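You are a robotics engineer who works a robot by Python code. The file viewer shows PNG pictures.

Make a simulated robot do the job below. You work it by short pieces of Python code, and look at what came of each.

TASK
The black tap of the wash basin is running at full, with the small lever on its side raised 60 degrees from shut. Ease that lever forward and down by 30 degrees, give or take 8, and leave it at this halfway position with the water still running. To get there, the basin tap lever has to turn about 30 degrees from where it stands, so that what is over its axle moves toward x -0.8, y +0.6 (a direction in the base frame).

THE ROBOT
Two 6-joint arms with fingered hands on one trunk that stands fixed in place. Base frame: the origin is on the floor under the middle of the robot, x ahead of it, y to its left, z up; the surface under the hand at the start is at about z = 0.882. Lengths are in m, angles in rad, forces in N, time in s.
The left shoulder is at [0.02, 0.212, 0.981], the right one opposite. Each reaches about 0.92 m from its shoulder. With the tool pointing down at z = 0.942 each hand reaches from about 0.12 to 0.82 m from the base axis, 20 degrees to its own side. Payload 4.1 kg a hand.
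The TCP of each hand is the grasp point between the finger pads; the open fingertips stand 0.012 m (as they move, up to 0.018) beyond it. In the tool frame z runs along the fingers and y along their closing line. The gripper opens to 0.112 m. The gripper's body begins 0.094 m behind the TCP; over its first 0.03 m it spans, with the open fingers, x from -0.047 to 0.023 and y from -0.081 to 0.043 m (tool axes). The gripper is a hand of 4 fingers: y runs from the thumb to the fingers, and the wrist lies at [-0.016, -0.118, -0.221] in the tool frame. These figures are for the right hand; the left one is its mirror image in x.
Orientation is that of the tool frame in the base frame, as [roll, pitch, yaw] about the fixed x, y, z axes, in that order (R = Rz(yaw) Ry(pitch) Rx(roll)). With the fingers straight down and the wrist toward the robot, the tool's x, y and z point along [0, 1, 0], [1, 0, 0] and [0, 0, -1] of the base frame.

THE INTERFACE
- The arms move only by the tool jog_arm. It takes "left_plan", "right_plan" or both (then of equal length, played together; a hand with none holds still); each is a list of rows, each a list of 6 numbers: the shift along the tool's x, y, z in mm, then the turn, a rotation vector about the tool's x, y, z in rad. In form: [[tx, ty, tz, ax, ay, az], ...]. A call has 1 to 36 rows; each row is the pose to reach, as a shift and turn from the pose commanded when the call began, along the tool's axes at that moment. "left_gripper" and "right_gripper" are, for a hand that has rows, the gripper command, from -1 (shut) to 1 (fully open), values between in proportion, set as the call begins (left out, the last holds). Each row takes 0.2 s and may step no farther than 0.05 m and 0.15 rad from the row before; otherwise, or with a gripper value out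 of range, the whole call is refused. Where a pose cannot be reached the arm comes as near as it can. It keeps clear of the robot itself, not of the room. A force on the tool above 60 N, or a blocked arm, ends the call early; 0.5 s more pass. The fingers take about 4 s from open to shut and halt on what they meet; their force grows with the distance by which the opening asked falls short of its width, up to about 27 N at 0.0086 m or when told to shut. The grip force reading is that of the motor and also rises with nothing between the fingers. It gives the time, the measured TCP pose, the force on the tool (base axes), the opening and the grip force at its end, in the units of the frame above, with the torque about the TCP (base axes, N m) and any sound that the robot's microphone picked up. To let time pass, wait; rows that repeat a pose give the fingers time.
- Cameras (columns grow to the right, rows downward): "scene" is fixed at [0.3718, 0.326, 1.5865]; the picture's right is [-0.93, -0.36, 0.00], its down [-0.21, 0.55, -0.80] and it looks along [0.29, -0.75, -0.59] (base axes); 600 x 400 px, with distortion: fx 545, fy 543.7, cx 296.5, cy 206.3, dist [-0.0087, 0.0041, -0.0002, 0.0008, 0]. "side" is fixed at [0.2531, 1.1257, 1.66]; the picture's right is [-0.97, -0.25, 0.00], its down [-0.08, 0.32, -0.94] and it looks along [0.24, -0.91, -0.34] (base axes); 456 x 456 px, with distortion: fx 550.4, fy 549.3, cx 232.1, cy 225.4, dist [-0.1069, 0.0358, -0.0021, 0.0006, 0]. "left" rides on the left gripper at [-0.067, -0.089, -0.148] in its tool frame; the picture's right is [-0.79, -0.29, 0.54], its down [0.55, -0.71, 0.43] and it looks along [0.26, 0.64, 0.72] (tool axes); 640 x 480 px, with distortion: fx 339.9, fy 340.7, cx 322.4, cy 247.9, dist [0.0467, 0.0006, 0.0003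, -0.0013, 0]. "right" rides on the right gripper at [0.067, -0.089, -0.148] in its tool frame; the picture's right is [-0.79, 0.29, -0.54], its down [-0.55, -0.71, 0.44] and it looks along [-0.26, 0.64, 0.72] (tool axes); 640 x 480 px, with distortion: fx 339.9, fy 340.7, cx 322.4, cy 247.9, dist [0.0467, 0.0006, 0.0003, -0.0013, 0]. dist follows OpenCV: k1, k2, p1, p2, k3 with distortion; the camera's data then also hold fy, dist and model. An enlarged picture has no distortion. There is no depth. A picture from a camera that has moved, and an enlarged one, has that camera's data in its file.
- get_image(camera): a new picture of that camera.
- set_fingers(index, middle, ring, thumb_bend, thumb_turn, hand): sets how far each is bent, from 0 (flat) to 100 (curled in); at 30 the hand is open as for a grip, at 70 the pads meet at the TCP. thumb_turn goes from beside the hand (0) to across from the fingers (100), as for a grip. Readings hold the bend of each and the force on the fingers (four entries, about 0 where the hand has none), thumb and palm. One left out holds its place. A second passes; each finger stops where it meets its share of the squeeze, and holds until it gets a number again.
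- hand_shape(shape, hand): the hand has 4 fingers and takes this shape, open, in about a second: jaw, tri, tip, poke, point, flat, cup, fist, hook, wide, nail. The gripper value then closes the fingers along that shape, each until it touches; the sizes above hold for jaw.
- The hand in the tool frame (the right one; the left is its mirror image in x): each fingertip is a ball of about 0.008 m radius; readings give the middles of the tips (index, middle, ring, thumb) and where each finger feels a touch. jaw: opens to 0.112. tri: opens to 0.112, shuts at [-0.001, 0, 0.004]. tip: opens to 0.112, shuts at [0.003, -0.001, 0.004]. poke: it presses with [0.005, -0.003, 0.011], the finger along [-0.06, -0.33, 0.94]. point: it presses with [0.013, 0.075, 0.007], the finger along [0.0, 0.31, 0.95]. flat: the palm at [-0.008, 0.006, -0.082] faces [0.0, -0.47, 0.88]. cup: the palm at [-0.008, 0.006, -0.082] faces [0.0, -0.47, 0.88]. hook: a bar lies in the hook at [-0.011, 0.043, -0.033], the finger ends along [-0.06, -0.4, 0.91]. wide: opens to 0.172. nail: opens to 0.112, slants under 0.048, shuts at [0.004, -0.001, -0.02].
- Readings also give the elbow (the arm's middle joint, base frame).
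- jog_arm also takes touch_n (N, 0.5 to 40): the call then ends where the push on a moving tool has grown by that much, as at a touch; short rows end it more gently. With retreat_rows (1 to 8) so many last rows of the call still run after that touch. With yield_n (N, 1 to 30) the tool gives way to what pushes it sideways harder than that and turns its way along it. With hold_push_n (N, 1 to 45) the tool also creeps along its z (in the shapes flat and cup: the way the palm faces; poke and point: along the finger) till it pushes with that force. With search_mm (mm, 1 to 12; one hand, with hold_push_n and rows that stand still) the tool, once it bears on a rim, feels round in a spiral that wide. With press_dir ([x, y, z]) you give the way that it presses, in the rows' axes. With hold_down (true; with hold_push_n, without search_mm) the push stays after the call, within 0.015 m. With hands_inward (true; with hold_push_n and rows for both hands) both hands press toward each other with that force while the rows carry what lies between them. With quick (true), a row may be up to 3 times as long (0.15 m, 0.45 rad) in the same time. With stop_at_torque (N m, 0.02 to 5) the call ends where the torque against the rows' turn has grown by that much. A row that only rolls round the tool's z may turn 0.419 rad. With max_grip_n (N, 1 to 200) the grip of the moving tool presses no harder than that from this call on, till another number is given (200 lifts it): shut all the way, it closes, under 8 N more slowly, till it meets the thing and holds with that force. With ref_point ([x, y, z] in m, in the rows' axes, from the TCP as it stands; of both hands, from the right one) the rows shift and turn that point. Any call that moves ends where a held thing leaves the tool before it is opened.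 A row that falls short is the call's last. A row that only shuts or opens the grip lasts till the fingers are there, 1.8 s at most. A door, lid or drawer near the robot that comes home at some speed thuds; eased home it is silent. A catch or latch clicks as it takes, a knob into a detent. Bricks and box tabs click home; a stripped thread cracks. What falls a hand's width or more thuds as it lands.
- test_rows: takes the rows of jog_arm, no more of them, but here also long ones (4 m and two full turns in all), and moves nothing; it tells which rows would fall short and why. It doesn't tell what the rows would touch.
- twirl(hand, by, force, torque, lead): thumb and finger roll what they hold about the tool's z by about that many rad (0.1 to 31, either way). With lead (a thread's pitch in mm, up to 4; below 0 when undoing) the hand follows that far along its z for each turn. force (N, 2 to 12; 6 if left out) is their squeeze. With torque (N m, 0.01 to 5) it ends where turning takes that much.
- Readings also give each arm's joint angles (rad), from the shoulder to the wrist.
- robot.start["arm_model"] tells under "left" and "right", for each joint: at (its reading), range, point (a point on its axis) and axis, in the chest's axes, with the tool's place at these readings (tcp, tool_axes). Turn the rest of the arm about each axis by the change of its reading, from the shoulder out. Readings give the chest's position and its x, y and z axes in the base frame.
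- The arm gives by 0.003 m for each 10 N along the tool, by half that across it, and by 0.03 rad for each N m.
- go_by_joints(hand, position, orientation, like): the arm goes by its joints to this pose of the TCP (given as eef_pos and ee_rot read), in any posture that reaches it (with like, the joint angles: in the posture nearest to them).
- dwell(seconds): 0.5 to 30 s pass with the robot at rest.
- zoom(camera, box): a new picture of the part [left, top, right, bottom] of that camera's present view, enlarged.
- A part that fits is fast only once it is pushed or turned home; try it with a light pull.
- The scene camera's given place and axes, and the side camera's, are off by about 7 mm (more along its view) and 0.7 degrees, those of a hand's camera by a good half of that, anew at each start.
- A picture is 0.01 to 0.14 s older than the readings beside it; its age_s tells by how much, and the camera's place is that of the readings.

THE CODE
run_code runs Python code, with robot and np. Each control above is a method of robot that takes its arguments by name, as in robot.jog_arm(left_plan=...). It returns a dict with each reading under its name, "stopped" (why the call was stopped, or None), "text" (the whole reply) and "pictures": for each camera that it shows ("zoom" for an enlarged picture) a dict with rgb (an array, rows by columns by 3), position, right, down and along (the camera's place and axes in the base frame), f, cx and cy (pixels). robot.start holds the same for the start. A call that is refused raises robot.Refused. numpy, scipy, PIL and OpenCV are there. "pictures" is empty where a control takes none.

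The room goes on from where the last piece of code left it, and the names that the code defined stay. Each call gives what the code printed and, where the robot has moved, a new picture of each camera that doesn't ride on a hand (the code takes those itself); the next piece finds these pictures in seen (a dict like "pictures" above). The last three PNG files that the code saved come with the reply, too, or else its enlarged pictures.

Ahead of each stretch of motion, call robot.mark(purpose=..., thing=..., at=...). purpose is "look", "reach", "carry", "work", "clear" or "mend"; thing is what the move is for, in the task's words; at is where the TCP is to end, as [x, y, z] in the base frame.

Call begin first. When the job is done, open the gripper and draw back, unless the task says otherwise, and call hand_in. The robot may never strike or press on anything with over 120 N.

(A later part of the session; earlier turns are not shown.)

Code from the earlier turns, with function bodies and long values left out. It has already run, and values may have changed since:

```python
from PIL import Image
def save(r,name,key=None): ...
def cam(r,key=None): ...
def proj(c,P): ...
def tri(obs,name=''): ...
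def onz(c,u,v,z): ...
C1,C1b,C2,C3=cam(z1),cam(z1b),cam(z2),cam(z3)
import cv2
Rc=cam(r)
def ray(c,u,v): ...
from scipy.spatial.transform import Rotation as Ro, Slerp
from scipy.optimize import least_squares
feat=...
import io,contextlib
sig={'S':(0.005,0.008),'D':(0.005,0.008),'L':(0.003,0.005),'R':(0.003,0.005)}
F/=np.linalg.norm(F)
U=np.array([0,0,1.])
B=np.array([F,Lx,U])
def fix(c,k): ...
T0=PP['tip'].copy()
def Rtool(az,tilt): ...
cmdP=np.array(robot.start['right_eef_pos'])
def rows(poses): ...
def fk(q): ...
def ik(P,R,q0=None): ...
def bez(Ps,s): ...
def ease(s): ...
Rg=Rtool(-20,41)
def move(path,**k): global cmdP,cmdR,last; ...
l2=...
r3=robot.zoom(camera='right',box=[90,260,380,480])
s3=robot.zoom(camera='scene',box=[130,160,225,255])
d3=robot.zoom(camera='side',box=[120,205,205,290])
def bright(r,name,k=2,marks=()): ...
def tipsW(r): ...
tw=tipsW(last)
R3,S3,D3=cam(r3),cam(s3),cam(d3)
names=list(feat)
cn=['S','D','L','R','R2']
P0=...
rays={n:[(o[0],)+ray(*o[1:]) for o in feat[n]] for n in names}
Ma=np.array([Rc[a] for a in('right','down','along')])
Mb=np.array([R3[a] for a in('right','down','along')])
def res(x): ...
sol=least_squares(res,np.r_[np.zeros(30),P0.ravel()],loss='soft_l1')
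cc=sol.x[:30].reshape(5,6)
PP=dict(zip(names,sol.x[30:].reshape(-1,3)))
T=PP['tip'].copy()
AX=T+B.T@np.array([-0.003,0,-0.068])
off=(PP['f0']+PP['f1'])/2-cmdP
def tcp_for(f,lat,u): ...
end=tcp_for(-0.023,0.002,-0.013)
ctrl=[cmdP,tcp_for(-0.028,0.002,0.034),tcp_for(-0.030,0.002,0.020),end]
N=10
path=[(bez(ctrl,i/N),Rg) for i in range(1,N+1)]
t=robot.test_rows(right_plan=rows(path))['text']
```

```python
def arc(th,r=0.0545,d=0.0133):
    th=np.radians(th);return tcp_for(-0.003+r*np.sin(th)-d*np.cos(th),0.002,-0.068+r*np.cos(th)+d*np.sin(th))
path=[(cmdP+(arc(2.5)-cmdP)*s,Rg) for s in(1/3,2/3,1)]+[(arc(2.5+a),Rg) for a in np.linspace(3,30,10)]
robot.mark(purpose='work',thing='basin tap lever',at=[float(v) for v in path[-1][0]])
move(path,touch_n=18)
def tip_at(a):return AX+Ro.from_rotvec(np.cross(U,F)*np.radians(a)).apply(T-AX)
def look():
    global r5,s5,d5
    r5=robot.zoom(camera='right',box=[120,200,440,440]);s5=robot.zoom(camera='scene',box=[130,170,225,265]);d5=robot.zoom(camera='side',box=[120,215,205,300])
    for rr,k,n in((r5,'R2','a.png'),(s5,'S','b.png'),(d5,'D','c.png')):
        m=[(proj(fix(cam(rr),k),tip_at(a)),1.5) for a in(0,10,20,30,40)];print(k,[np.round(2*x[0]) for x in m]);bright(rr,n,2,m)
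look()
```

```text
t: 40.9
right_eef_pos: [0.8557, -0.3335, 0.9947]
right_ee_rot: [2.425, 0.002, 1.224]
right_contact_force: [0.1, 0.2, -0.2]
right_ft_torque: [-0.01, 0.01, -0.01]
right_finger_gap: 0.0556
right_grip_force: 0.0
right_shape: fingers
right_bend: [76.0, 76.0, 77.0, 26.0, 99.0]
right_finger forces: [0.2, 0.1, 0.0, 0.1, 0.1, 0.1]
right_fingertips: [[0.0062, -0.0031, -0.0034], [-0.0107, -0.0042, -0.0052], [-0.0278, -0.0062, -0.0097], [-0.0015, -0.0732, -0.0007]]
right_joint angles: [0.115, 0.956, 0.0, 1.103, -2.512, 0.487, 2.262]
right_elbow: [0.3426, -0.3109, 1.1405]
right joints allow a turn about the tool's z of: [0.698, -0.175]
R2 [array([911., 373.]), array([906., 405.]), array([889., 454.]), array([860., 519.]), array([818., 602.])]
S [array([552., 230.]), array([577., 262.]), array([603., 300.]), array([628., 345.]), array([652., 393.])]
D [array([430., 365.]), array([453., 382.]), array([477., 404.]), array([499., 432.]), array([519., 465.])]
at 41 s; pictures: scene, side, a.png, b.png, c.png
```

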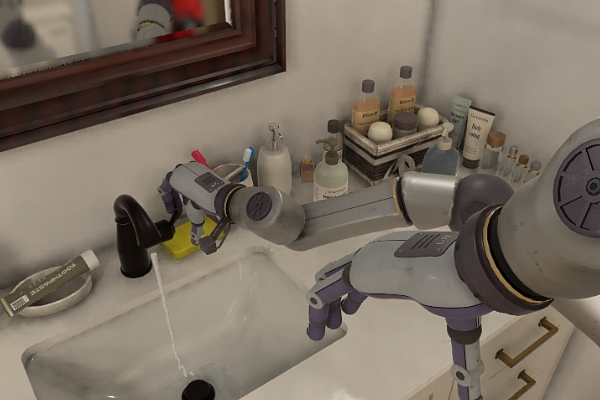

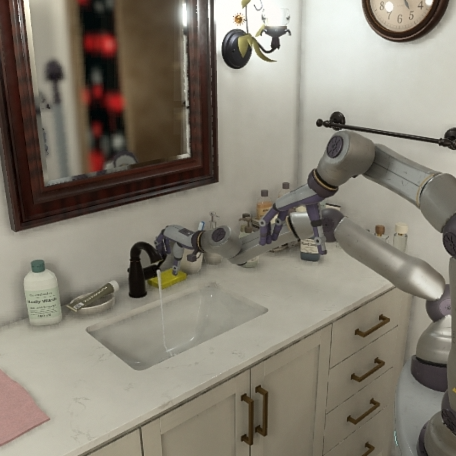

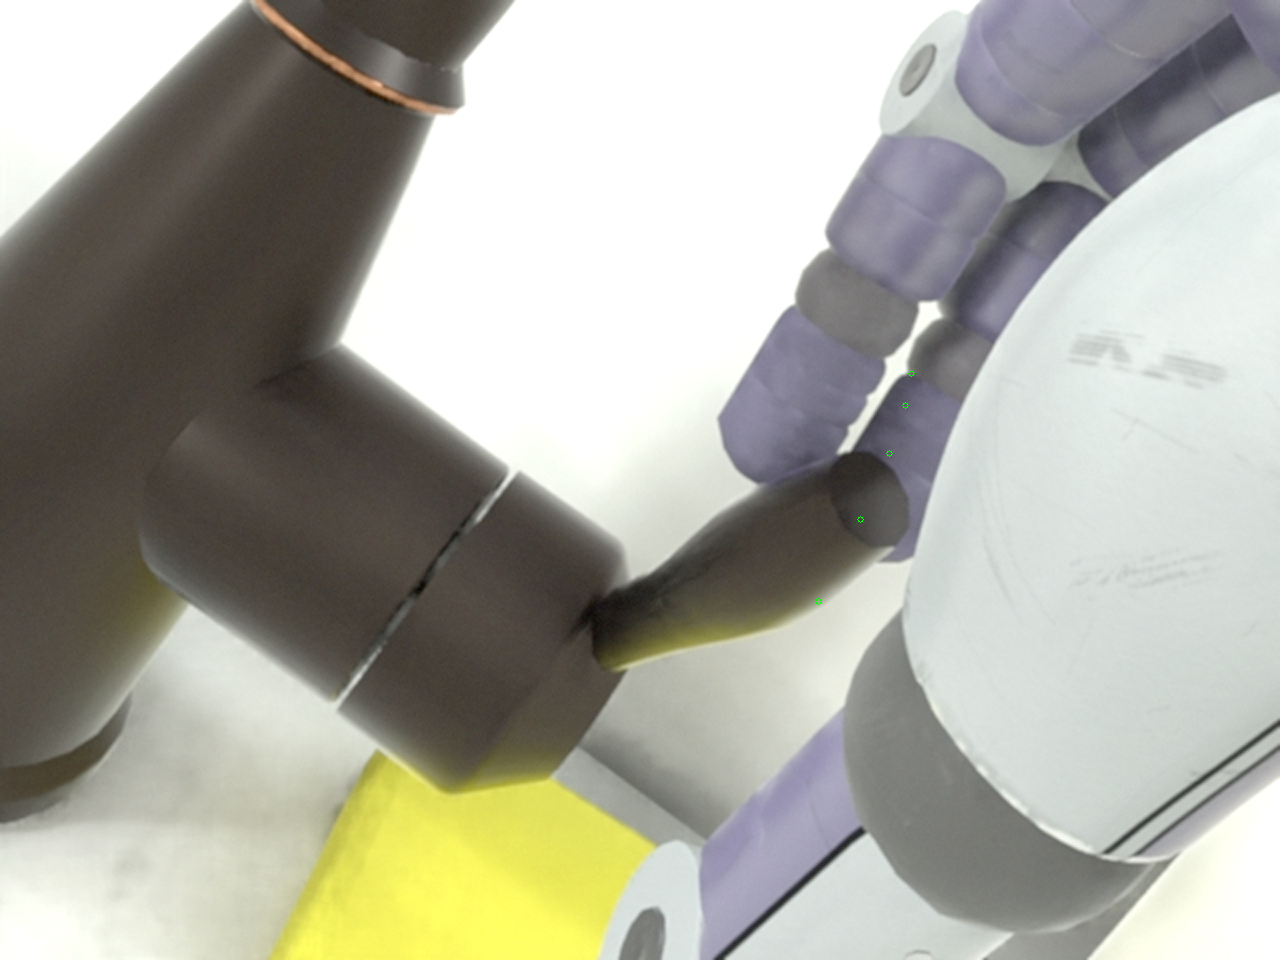

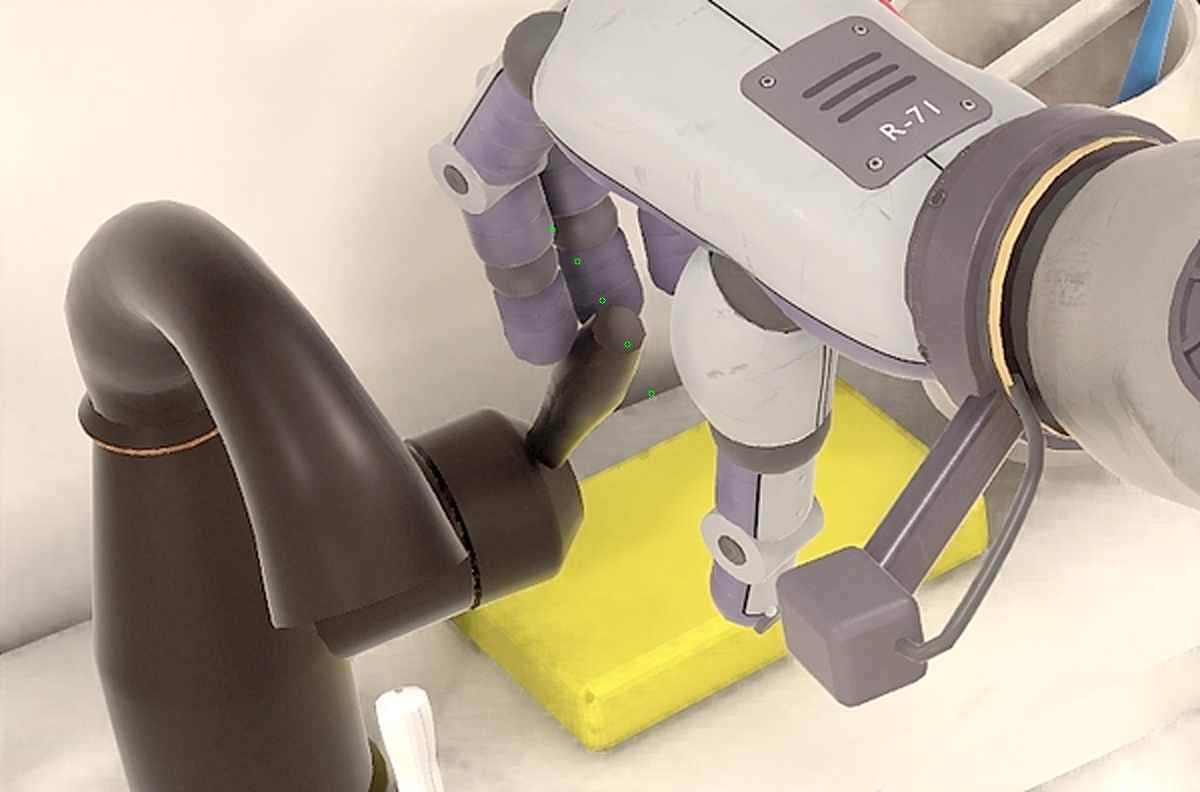

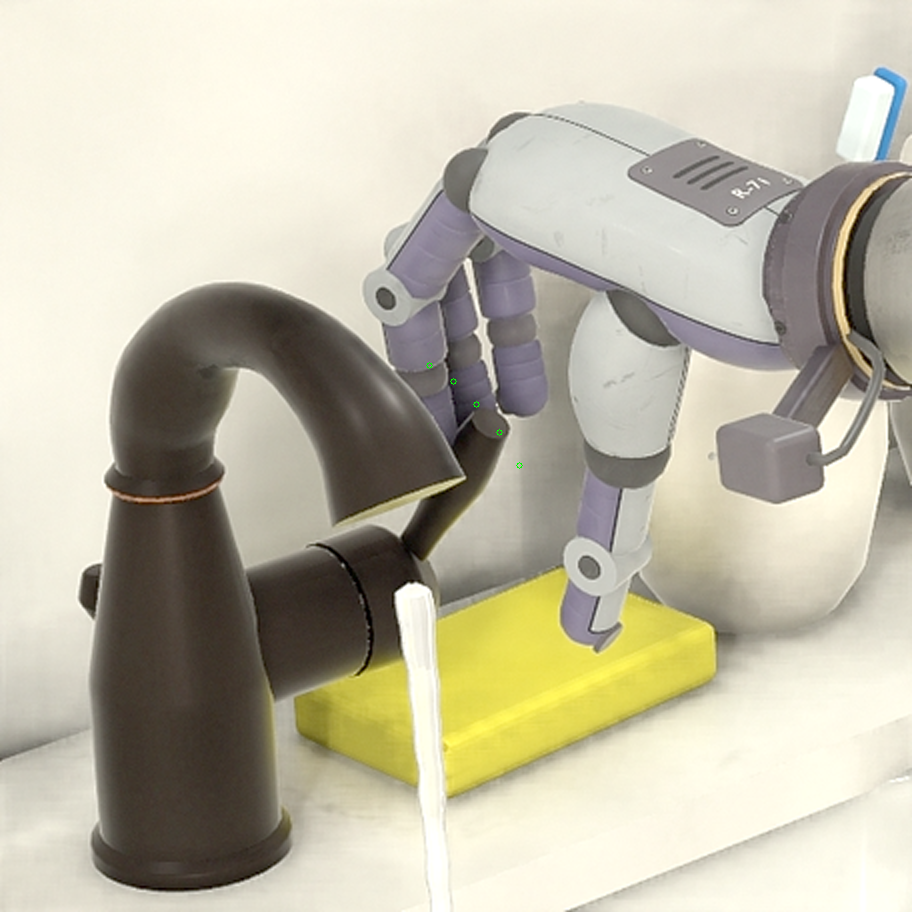

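```python
path=[(arc(34.5),Rg),(arc(36.3),Rg)]
robot.mark(purpose='work',thing='basin tap lever',at=[float(v) for v in path[-1][0]])
move(path,touch_n=18)
look()
```

```text
t: 42.0
right_eef_pos: [0.8515, -0.3311, 0.9931]
right_ee_rot: [2.427, 0.001, 1.224]
right_contact_force: [0.2, 0.7, 0.3]
right_ft_torque: [0.05, 0.03, 0.04]
right_finger_gap: 0.055
right_grip_force: 0.2
right_shape: fingers
right_bend: [76.0, 77.0, 77.0, 26.0, 99.0]
right_finger forces: [0.0, 0.0, 0.0, 0.0, 0.0, 0.1]
right_fingertips: [[0.0062, -0.0031, -0.0034], [-0.011, -0.0057, -0.006], [-0.0278, -0.0062, -0.0097], [-0.0015, -0.0732, -0.0007]]
right_joint angles: [0.113, 0.948, 0.0, 1.131, -2.527, 0.501, 2.281]
right_elbow: [0.341, -0.3096, 1.1448]
right joints allow a turn about the tool's z of: [0.873, -0.175]
R2 [array([926., 356.]), array([922., 386.]), array([906., 433.]), array([879., 496.]), array([839., 575.])]
S [array([552., 230.]), array([577., 262.]), array([603., 300.]), array([628., 345.]), array([652., 393.])]
D [array([430., 365.]), array([453., 382.]), array([477., 404.]), array([499., 432.]), array([519., 465.])]
at 42 s; pictures: scene, side, a.png, b.png, c.png
```

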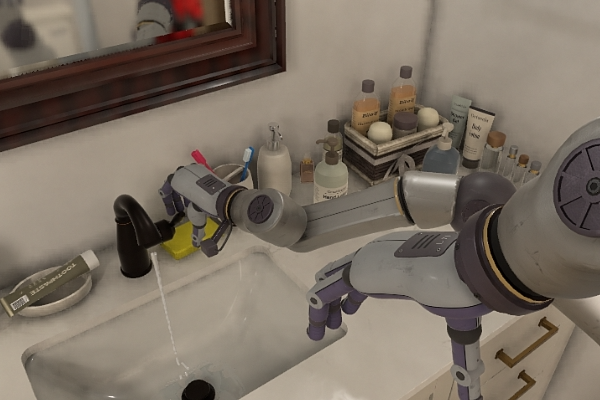

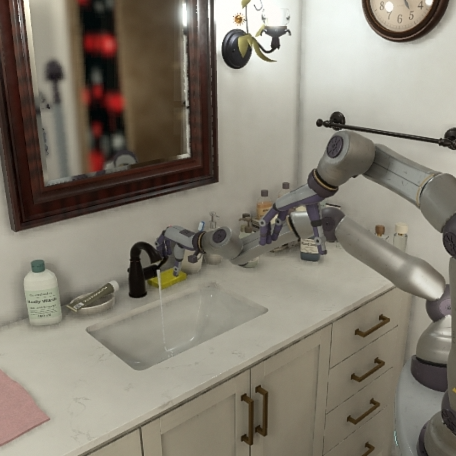

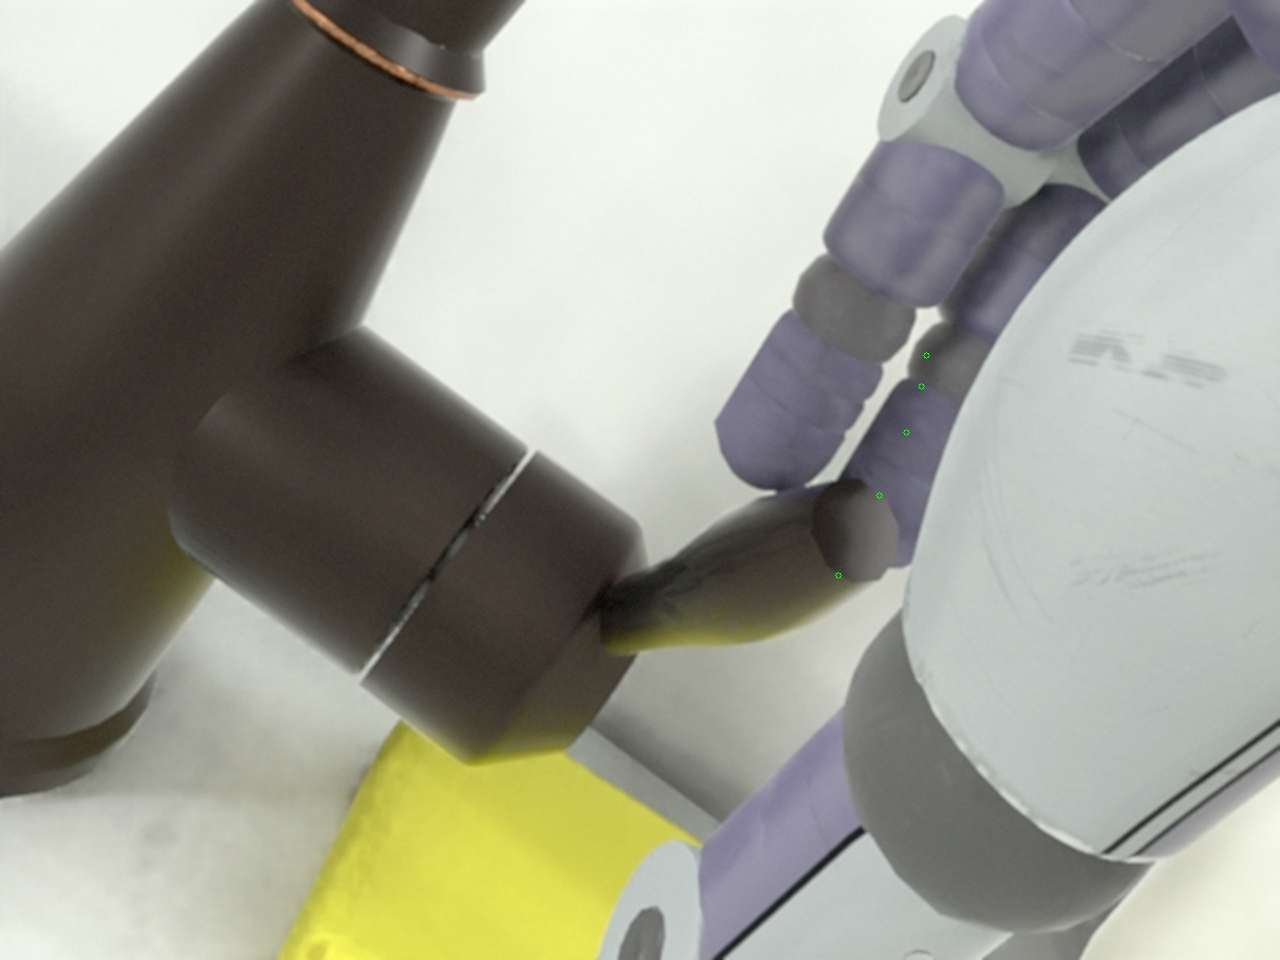

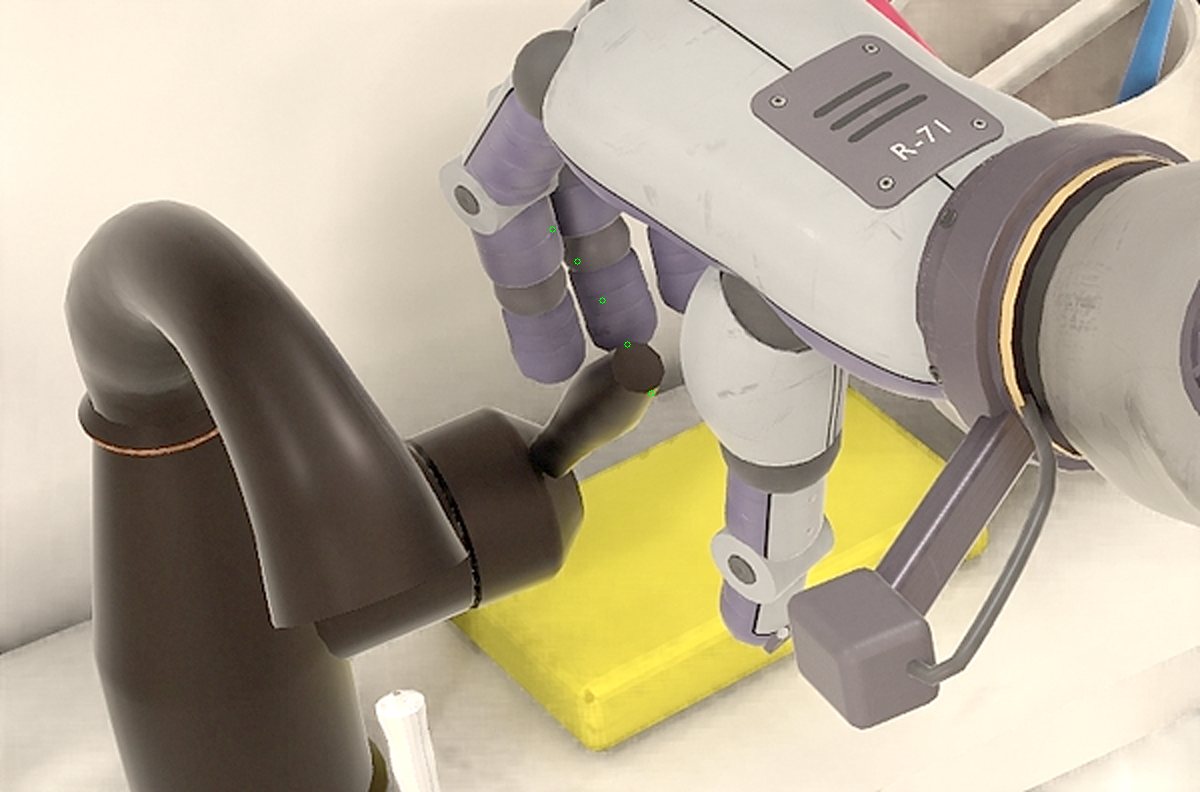

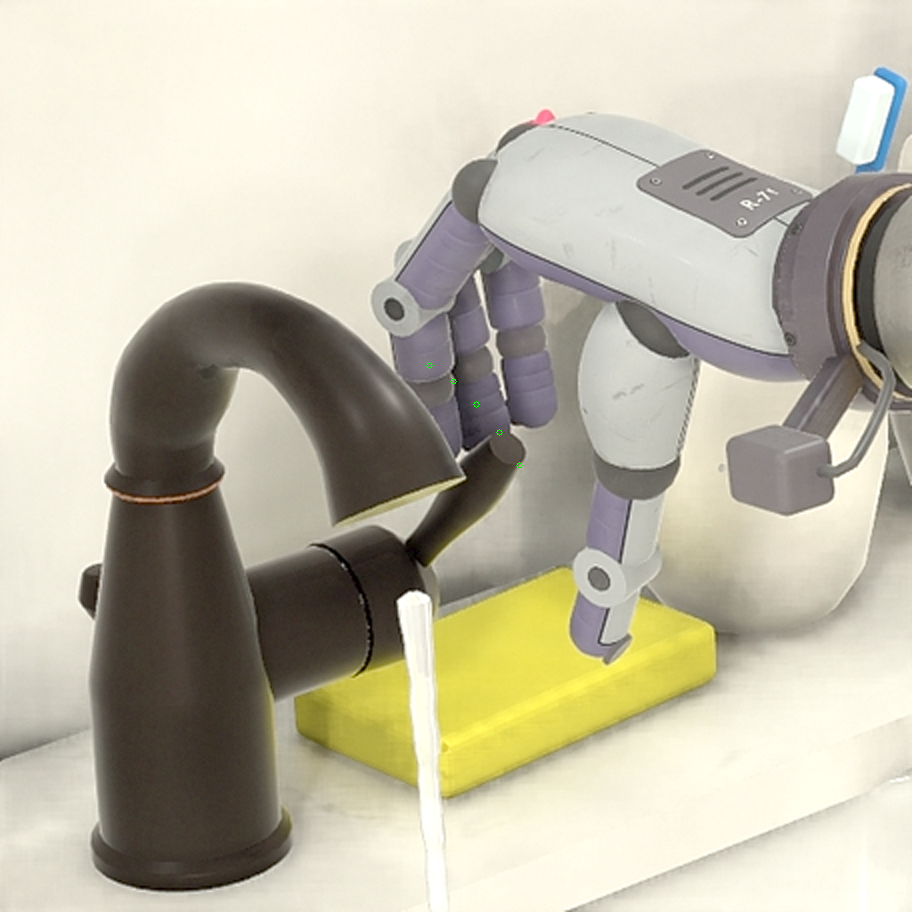

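```python
old=(r5,s5,d5)
look()
for a,b in zip(old,(r5,s5,d5)):
    A=cv2.GaussianBlur(np.asarray(cam(a)['rgb']).astype(float),(0,0),1.5);Bb=cv2.GaussianBlur(np.asarray(cam(b)['rgb']).astype(float),(0,0),1.5)
    print((np.abs(A-Bb).max(2)>25).sum())
P=tri([(fix(cam(old[0]),'R2'),855/2,530/2),(fix(cam(old[1]),'S'),637.5/2,368/2),(fix(cam(old[2]),'D'),508/2,448/2)],'tip now')
v0=B@(T-AX);v1=B@(P-AX);print(v0,v1,np.hypot(v1[0],v1[2]),np.degrees(np.arctan2(v1[0],v1[2])-np.arctan2(v0[0],v0[2])))
print(d5['text'][:200])
```

```text
R2 [array([926., 357.]), array([922., 387.]), array([907., 434.]), array([879., 497.]), array([839., 576.])]
S [array([552., 230.]), array([577., 262.]), array([603., 300.]), array([628., 345.]), array([652., 393.])]
D [array([430., 365.]), array([453., 382.]), array([477., 404.]), array([499., 432.]), array([519., 465.])]
2035
838
782
tip now [ 0.8271 -0.3229  0.9959] [array([ 0.1,  0.2, -0.2]), array([ 0. , -0.1,  0.1]), array([-0.1, -0.1,  0.2])]
[0.003 0.    0.068] [0.0414 0.0006 0.0542] 0.06818269628516682 34.86774760885715
5.32 times; it has an f, cx and cy of its own
at 46 s; pictures: a.png, b.png, c.png
```

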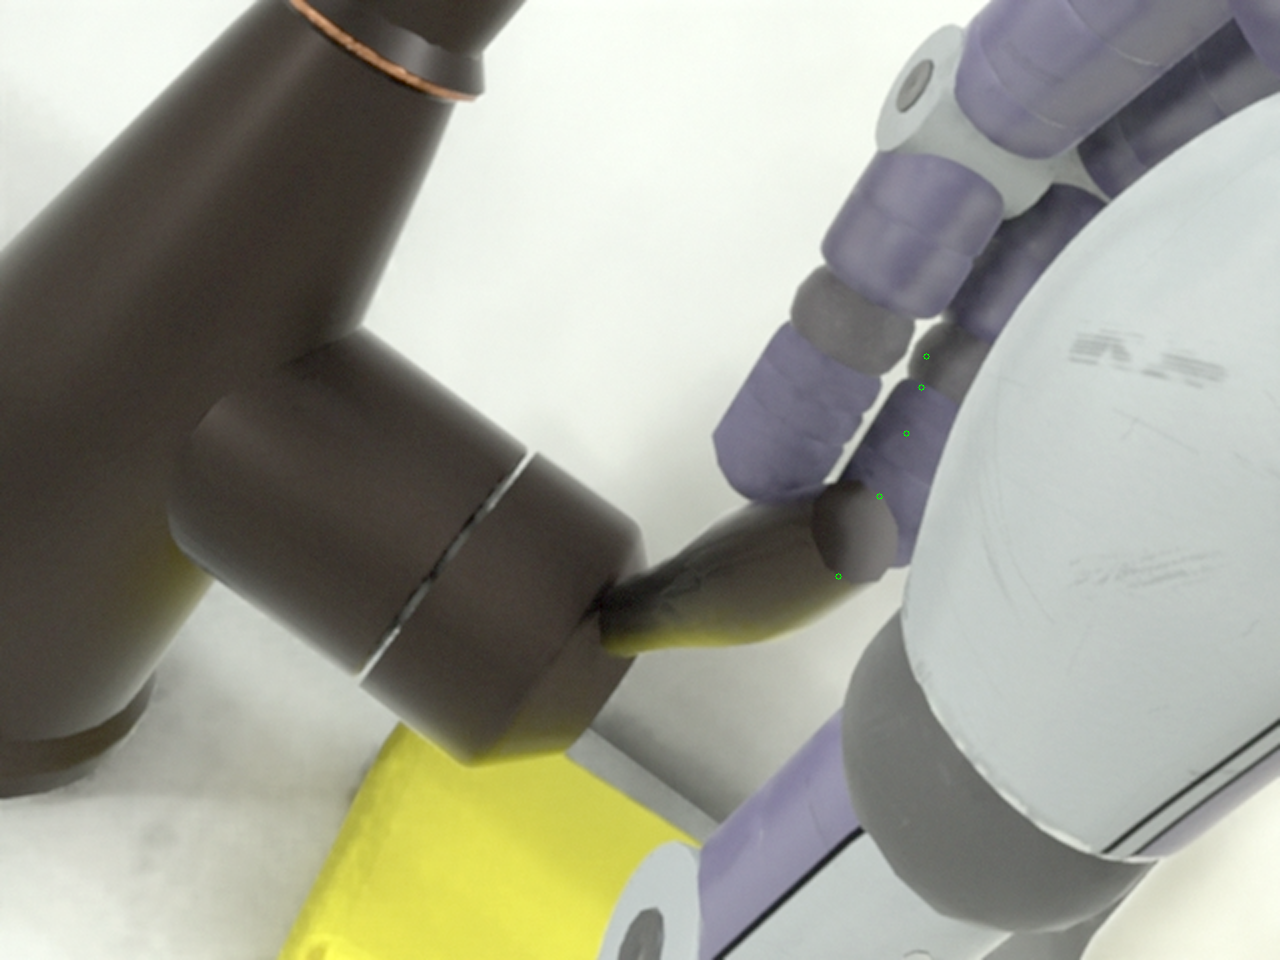

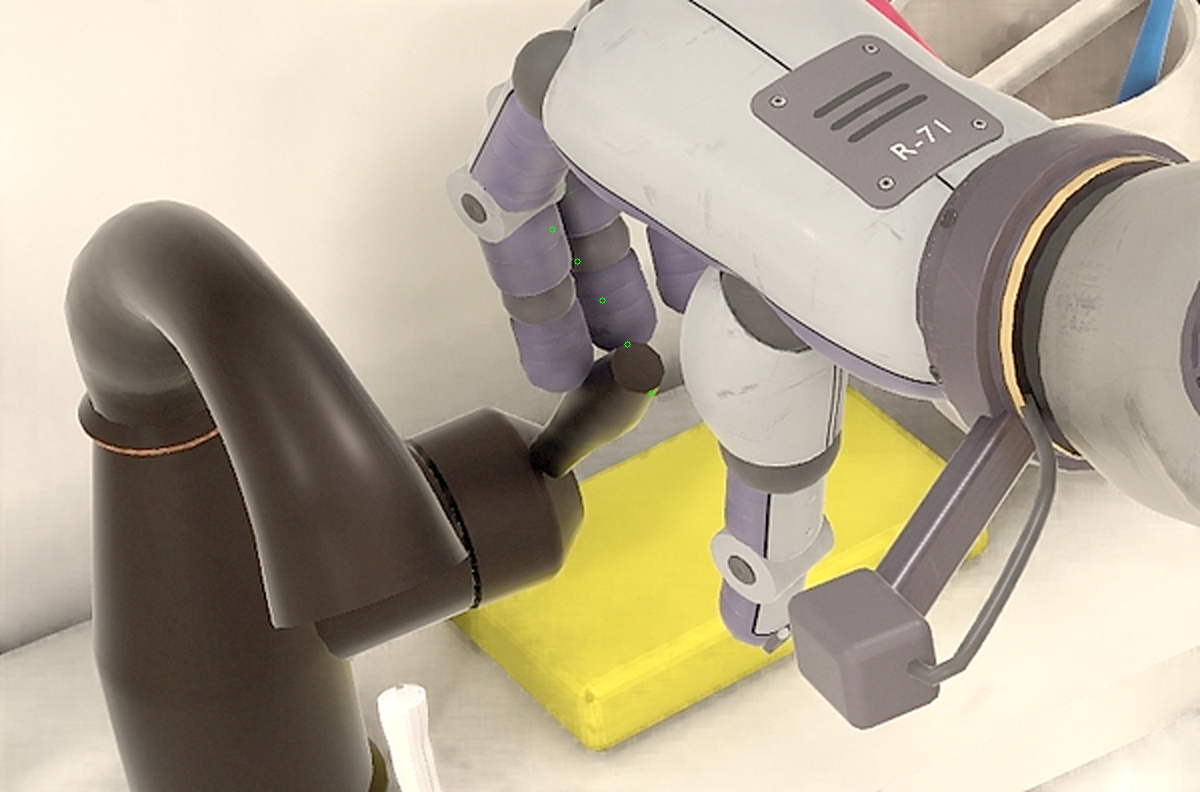

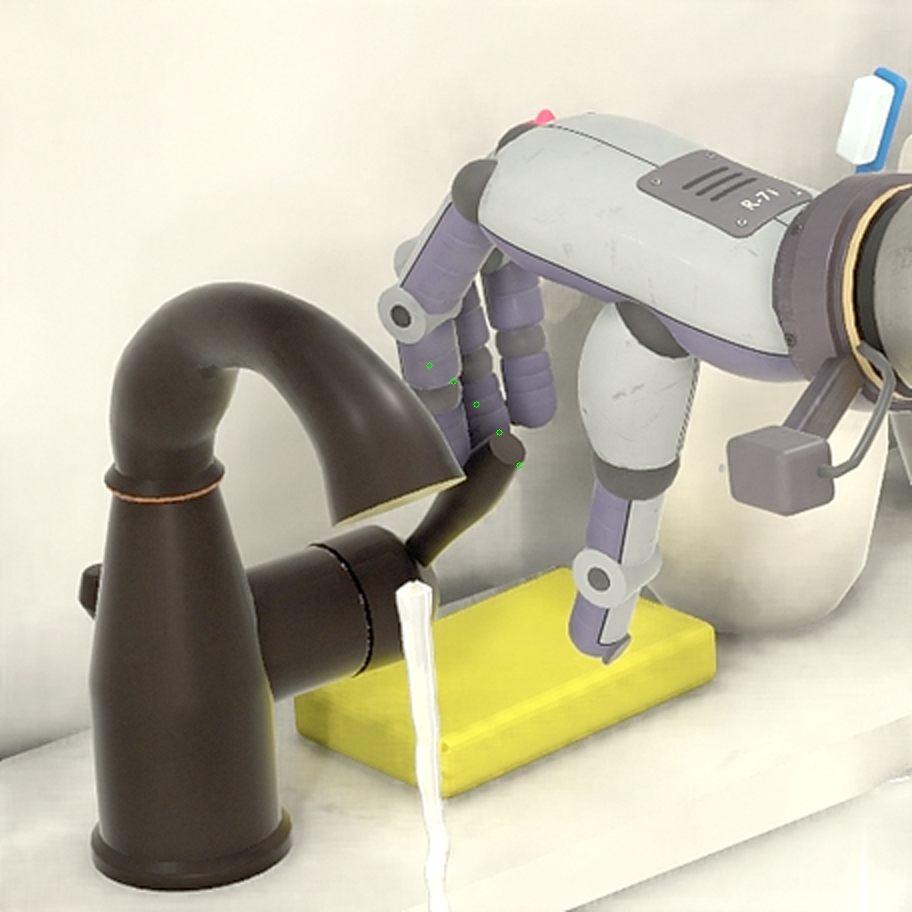

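```python
p0=cmdP.copy()
lift=[(p0+f*F+u*U,Rg) for f,u in((-0.002,0.004),(-0.003,0.012),(-0.002,0.024),(0.006,0.040),(0.022,0.058),(0.045,0.074))]
p1=lift[-1][0];endp=np.array([0.68,-0.32,1.14])
back=[(bez([p1,p1+np.array([-0.06,0.01,0.045]),endp],ease(i/8)),Rg) for i in range(1,9)]
t=robot.test_rows(right_plan=rows(lift+back))['text'];print(t)
if t.startswith('every row'):
    robot.mark(purpose='clear',thing='basin tap lever',at=[float(v) for v in endp])
    move(lift)
    if last['stopped'] is None: move(back,right_gripper=1)
    s6=robot.zoom(camera='scene',box=[130,170,225,265]);d6=robot.zoom(camera='side',box=[120,215,205,300])
    for rr,k,n in((s6,'S','b.png'),(d6,'D','c.png')):
        bright(rr,n,2,[(proj(fix(cam(rr),k),tip_at(a)),1.5) for a in(0,22,30,38)])
```

```text
every row is in reach
right fingertips at the last pose, as now bent (base frame): [[0.675, -0.313, 1.14], [0.668, -0.328, 1.141], [0.659, -0.343, 1.143], [0.627, -0.302, 1.093]]
t: 50.5
right_eef_pos: [0.8148, -0.3065, 1.0658]
right_ee_rot: [2.426, 0.0, 1.227]
right_contact_force: [0.5, 0.1, -0.5]
right_ft_torque: [0.03, -0.02, 0.03]
right_finger_gap: 0.0533
right_grip_force: 0.0
right_shape: fingers
right_bend: [77.0, 77.0, 77.0, 25.0, 99.0]
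right_finger forces: [0.1, 0.0, 0.0, 0.1, 0.1, 0.0]
right_fingertips: [[0.0062, -0.0054, -0.0048], [-0.011, -0.0057, -0.006], [-0.0278, -0.0062, -0.0097], [-0.0015, -0.0732, -0.0007]]
right_joint angles: [0.026, 0.763, 0.0, 1.323, -2.396, 0.555, 2.176]
right_elbow: [0.3004, -0.3033, 1.2058]
right joints allow a turn about the tool's z of: [0.873, -0.349]
t: 52.5
right_eef_pos: [0.6813, -0.3202, 1.1386]
right_ee_rot: [2.426, 0.001, 1.226]
right_contact_force: [0.0, 0.3, -0.5]
right_ft_torque: [0.03, 0.0, -0.01]
right_finger_gap: 0.1121
right_grip_force: 0.0
right_shape: jaw
right_bend: [30.0, 30.0, 30.0, 30.0, 97.0]
right_finger forces: [0.0, 0.0, 0.1, 0.1, 0.0, 0.0]
right_fingertips: [[0.0113, 0.0631, 0.0042], [-0.0111, 0.0647, 0.0041], [-0.0333, 0.0639, 0.0009], [-0.0001, -0.0648, 0.0027]]
right_joint angles: [0.01, 0.335, 0.0, 1.82, -2.442, 0.618, 2.243]
right_elbow: [0.1768, -0.3338, 1.2992]
right joints allow a turn about the tool's z of: [1.745, -0.349]
at 53 s; pictures: scene, side, b.png, c.png
```

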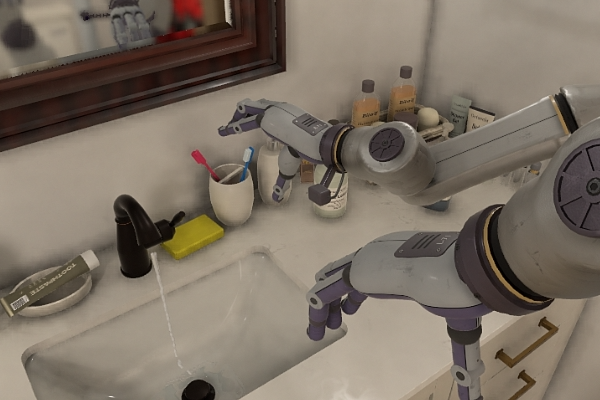

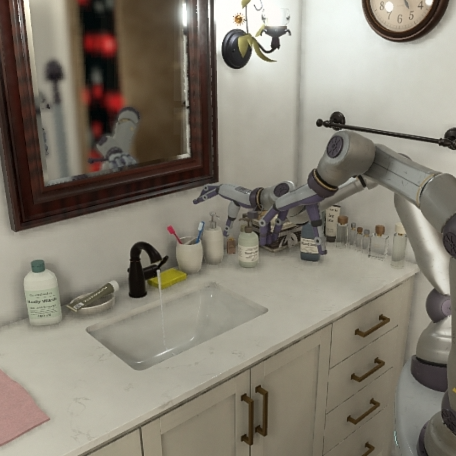

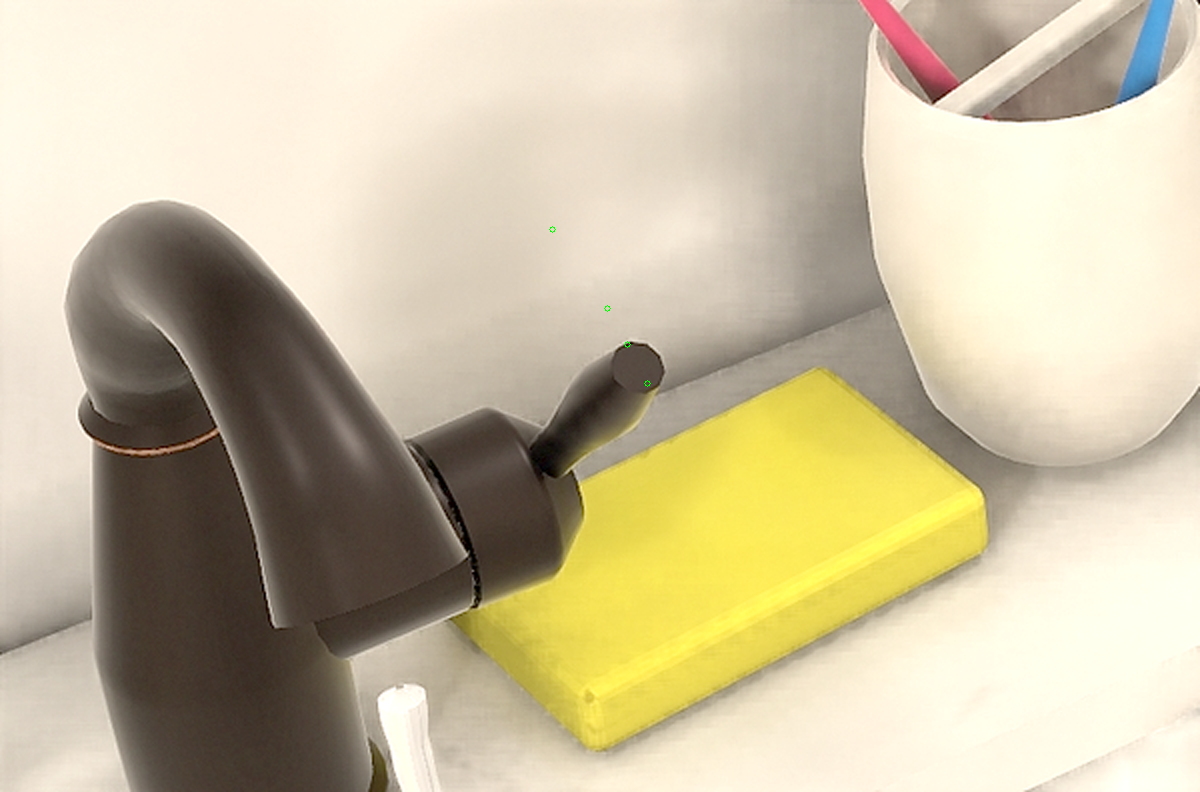

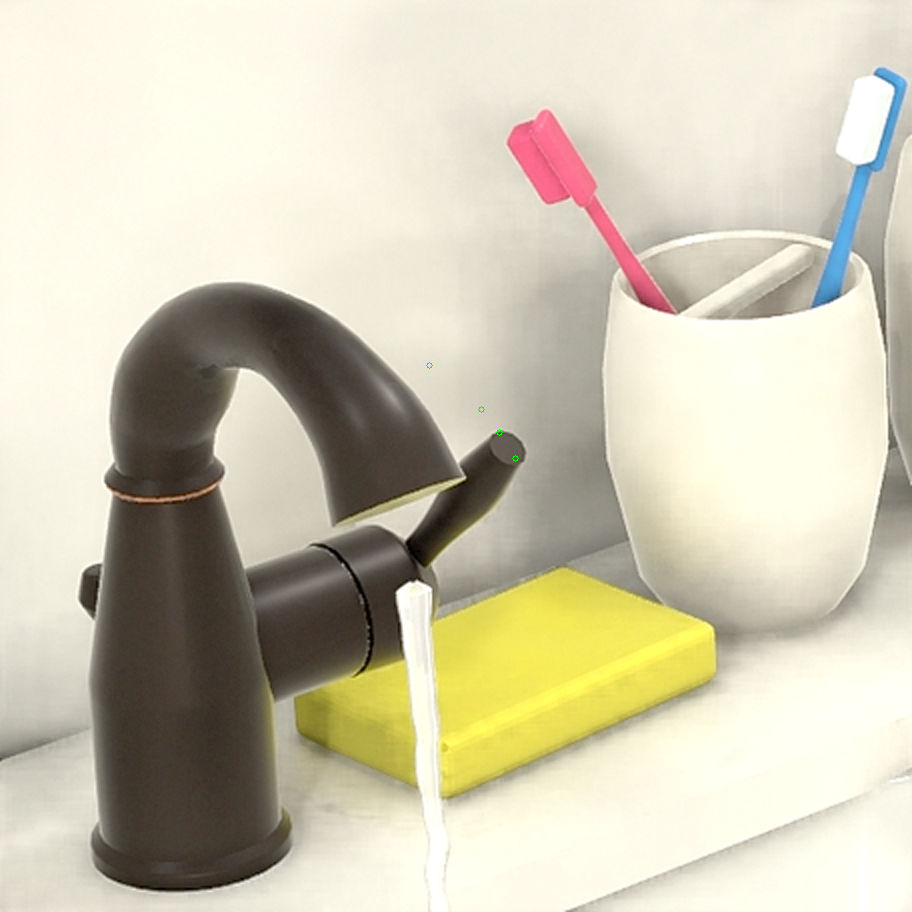

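Request:
hand_in()

```text
Handed in.
```

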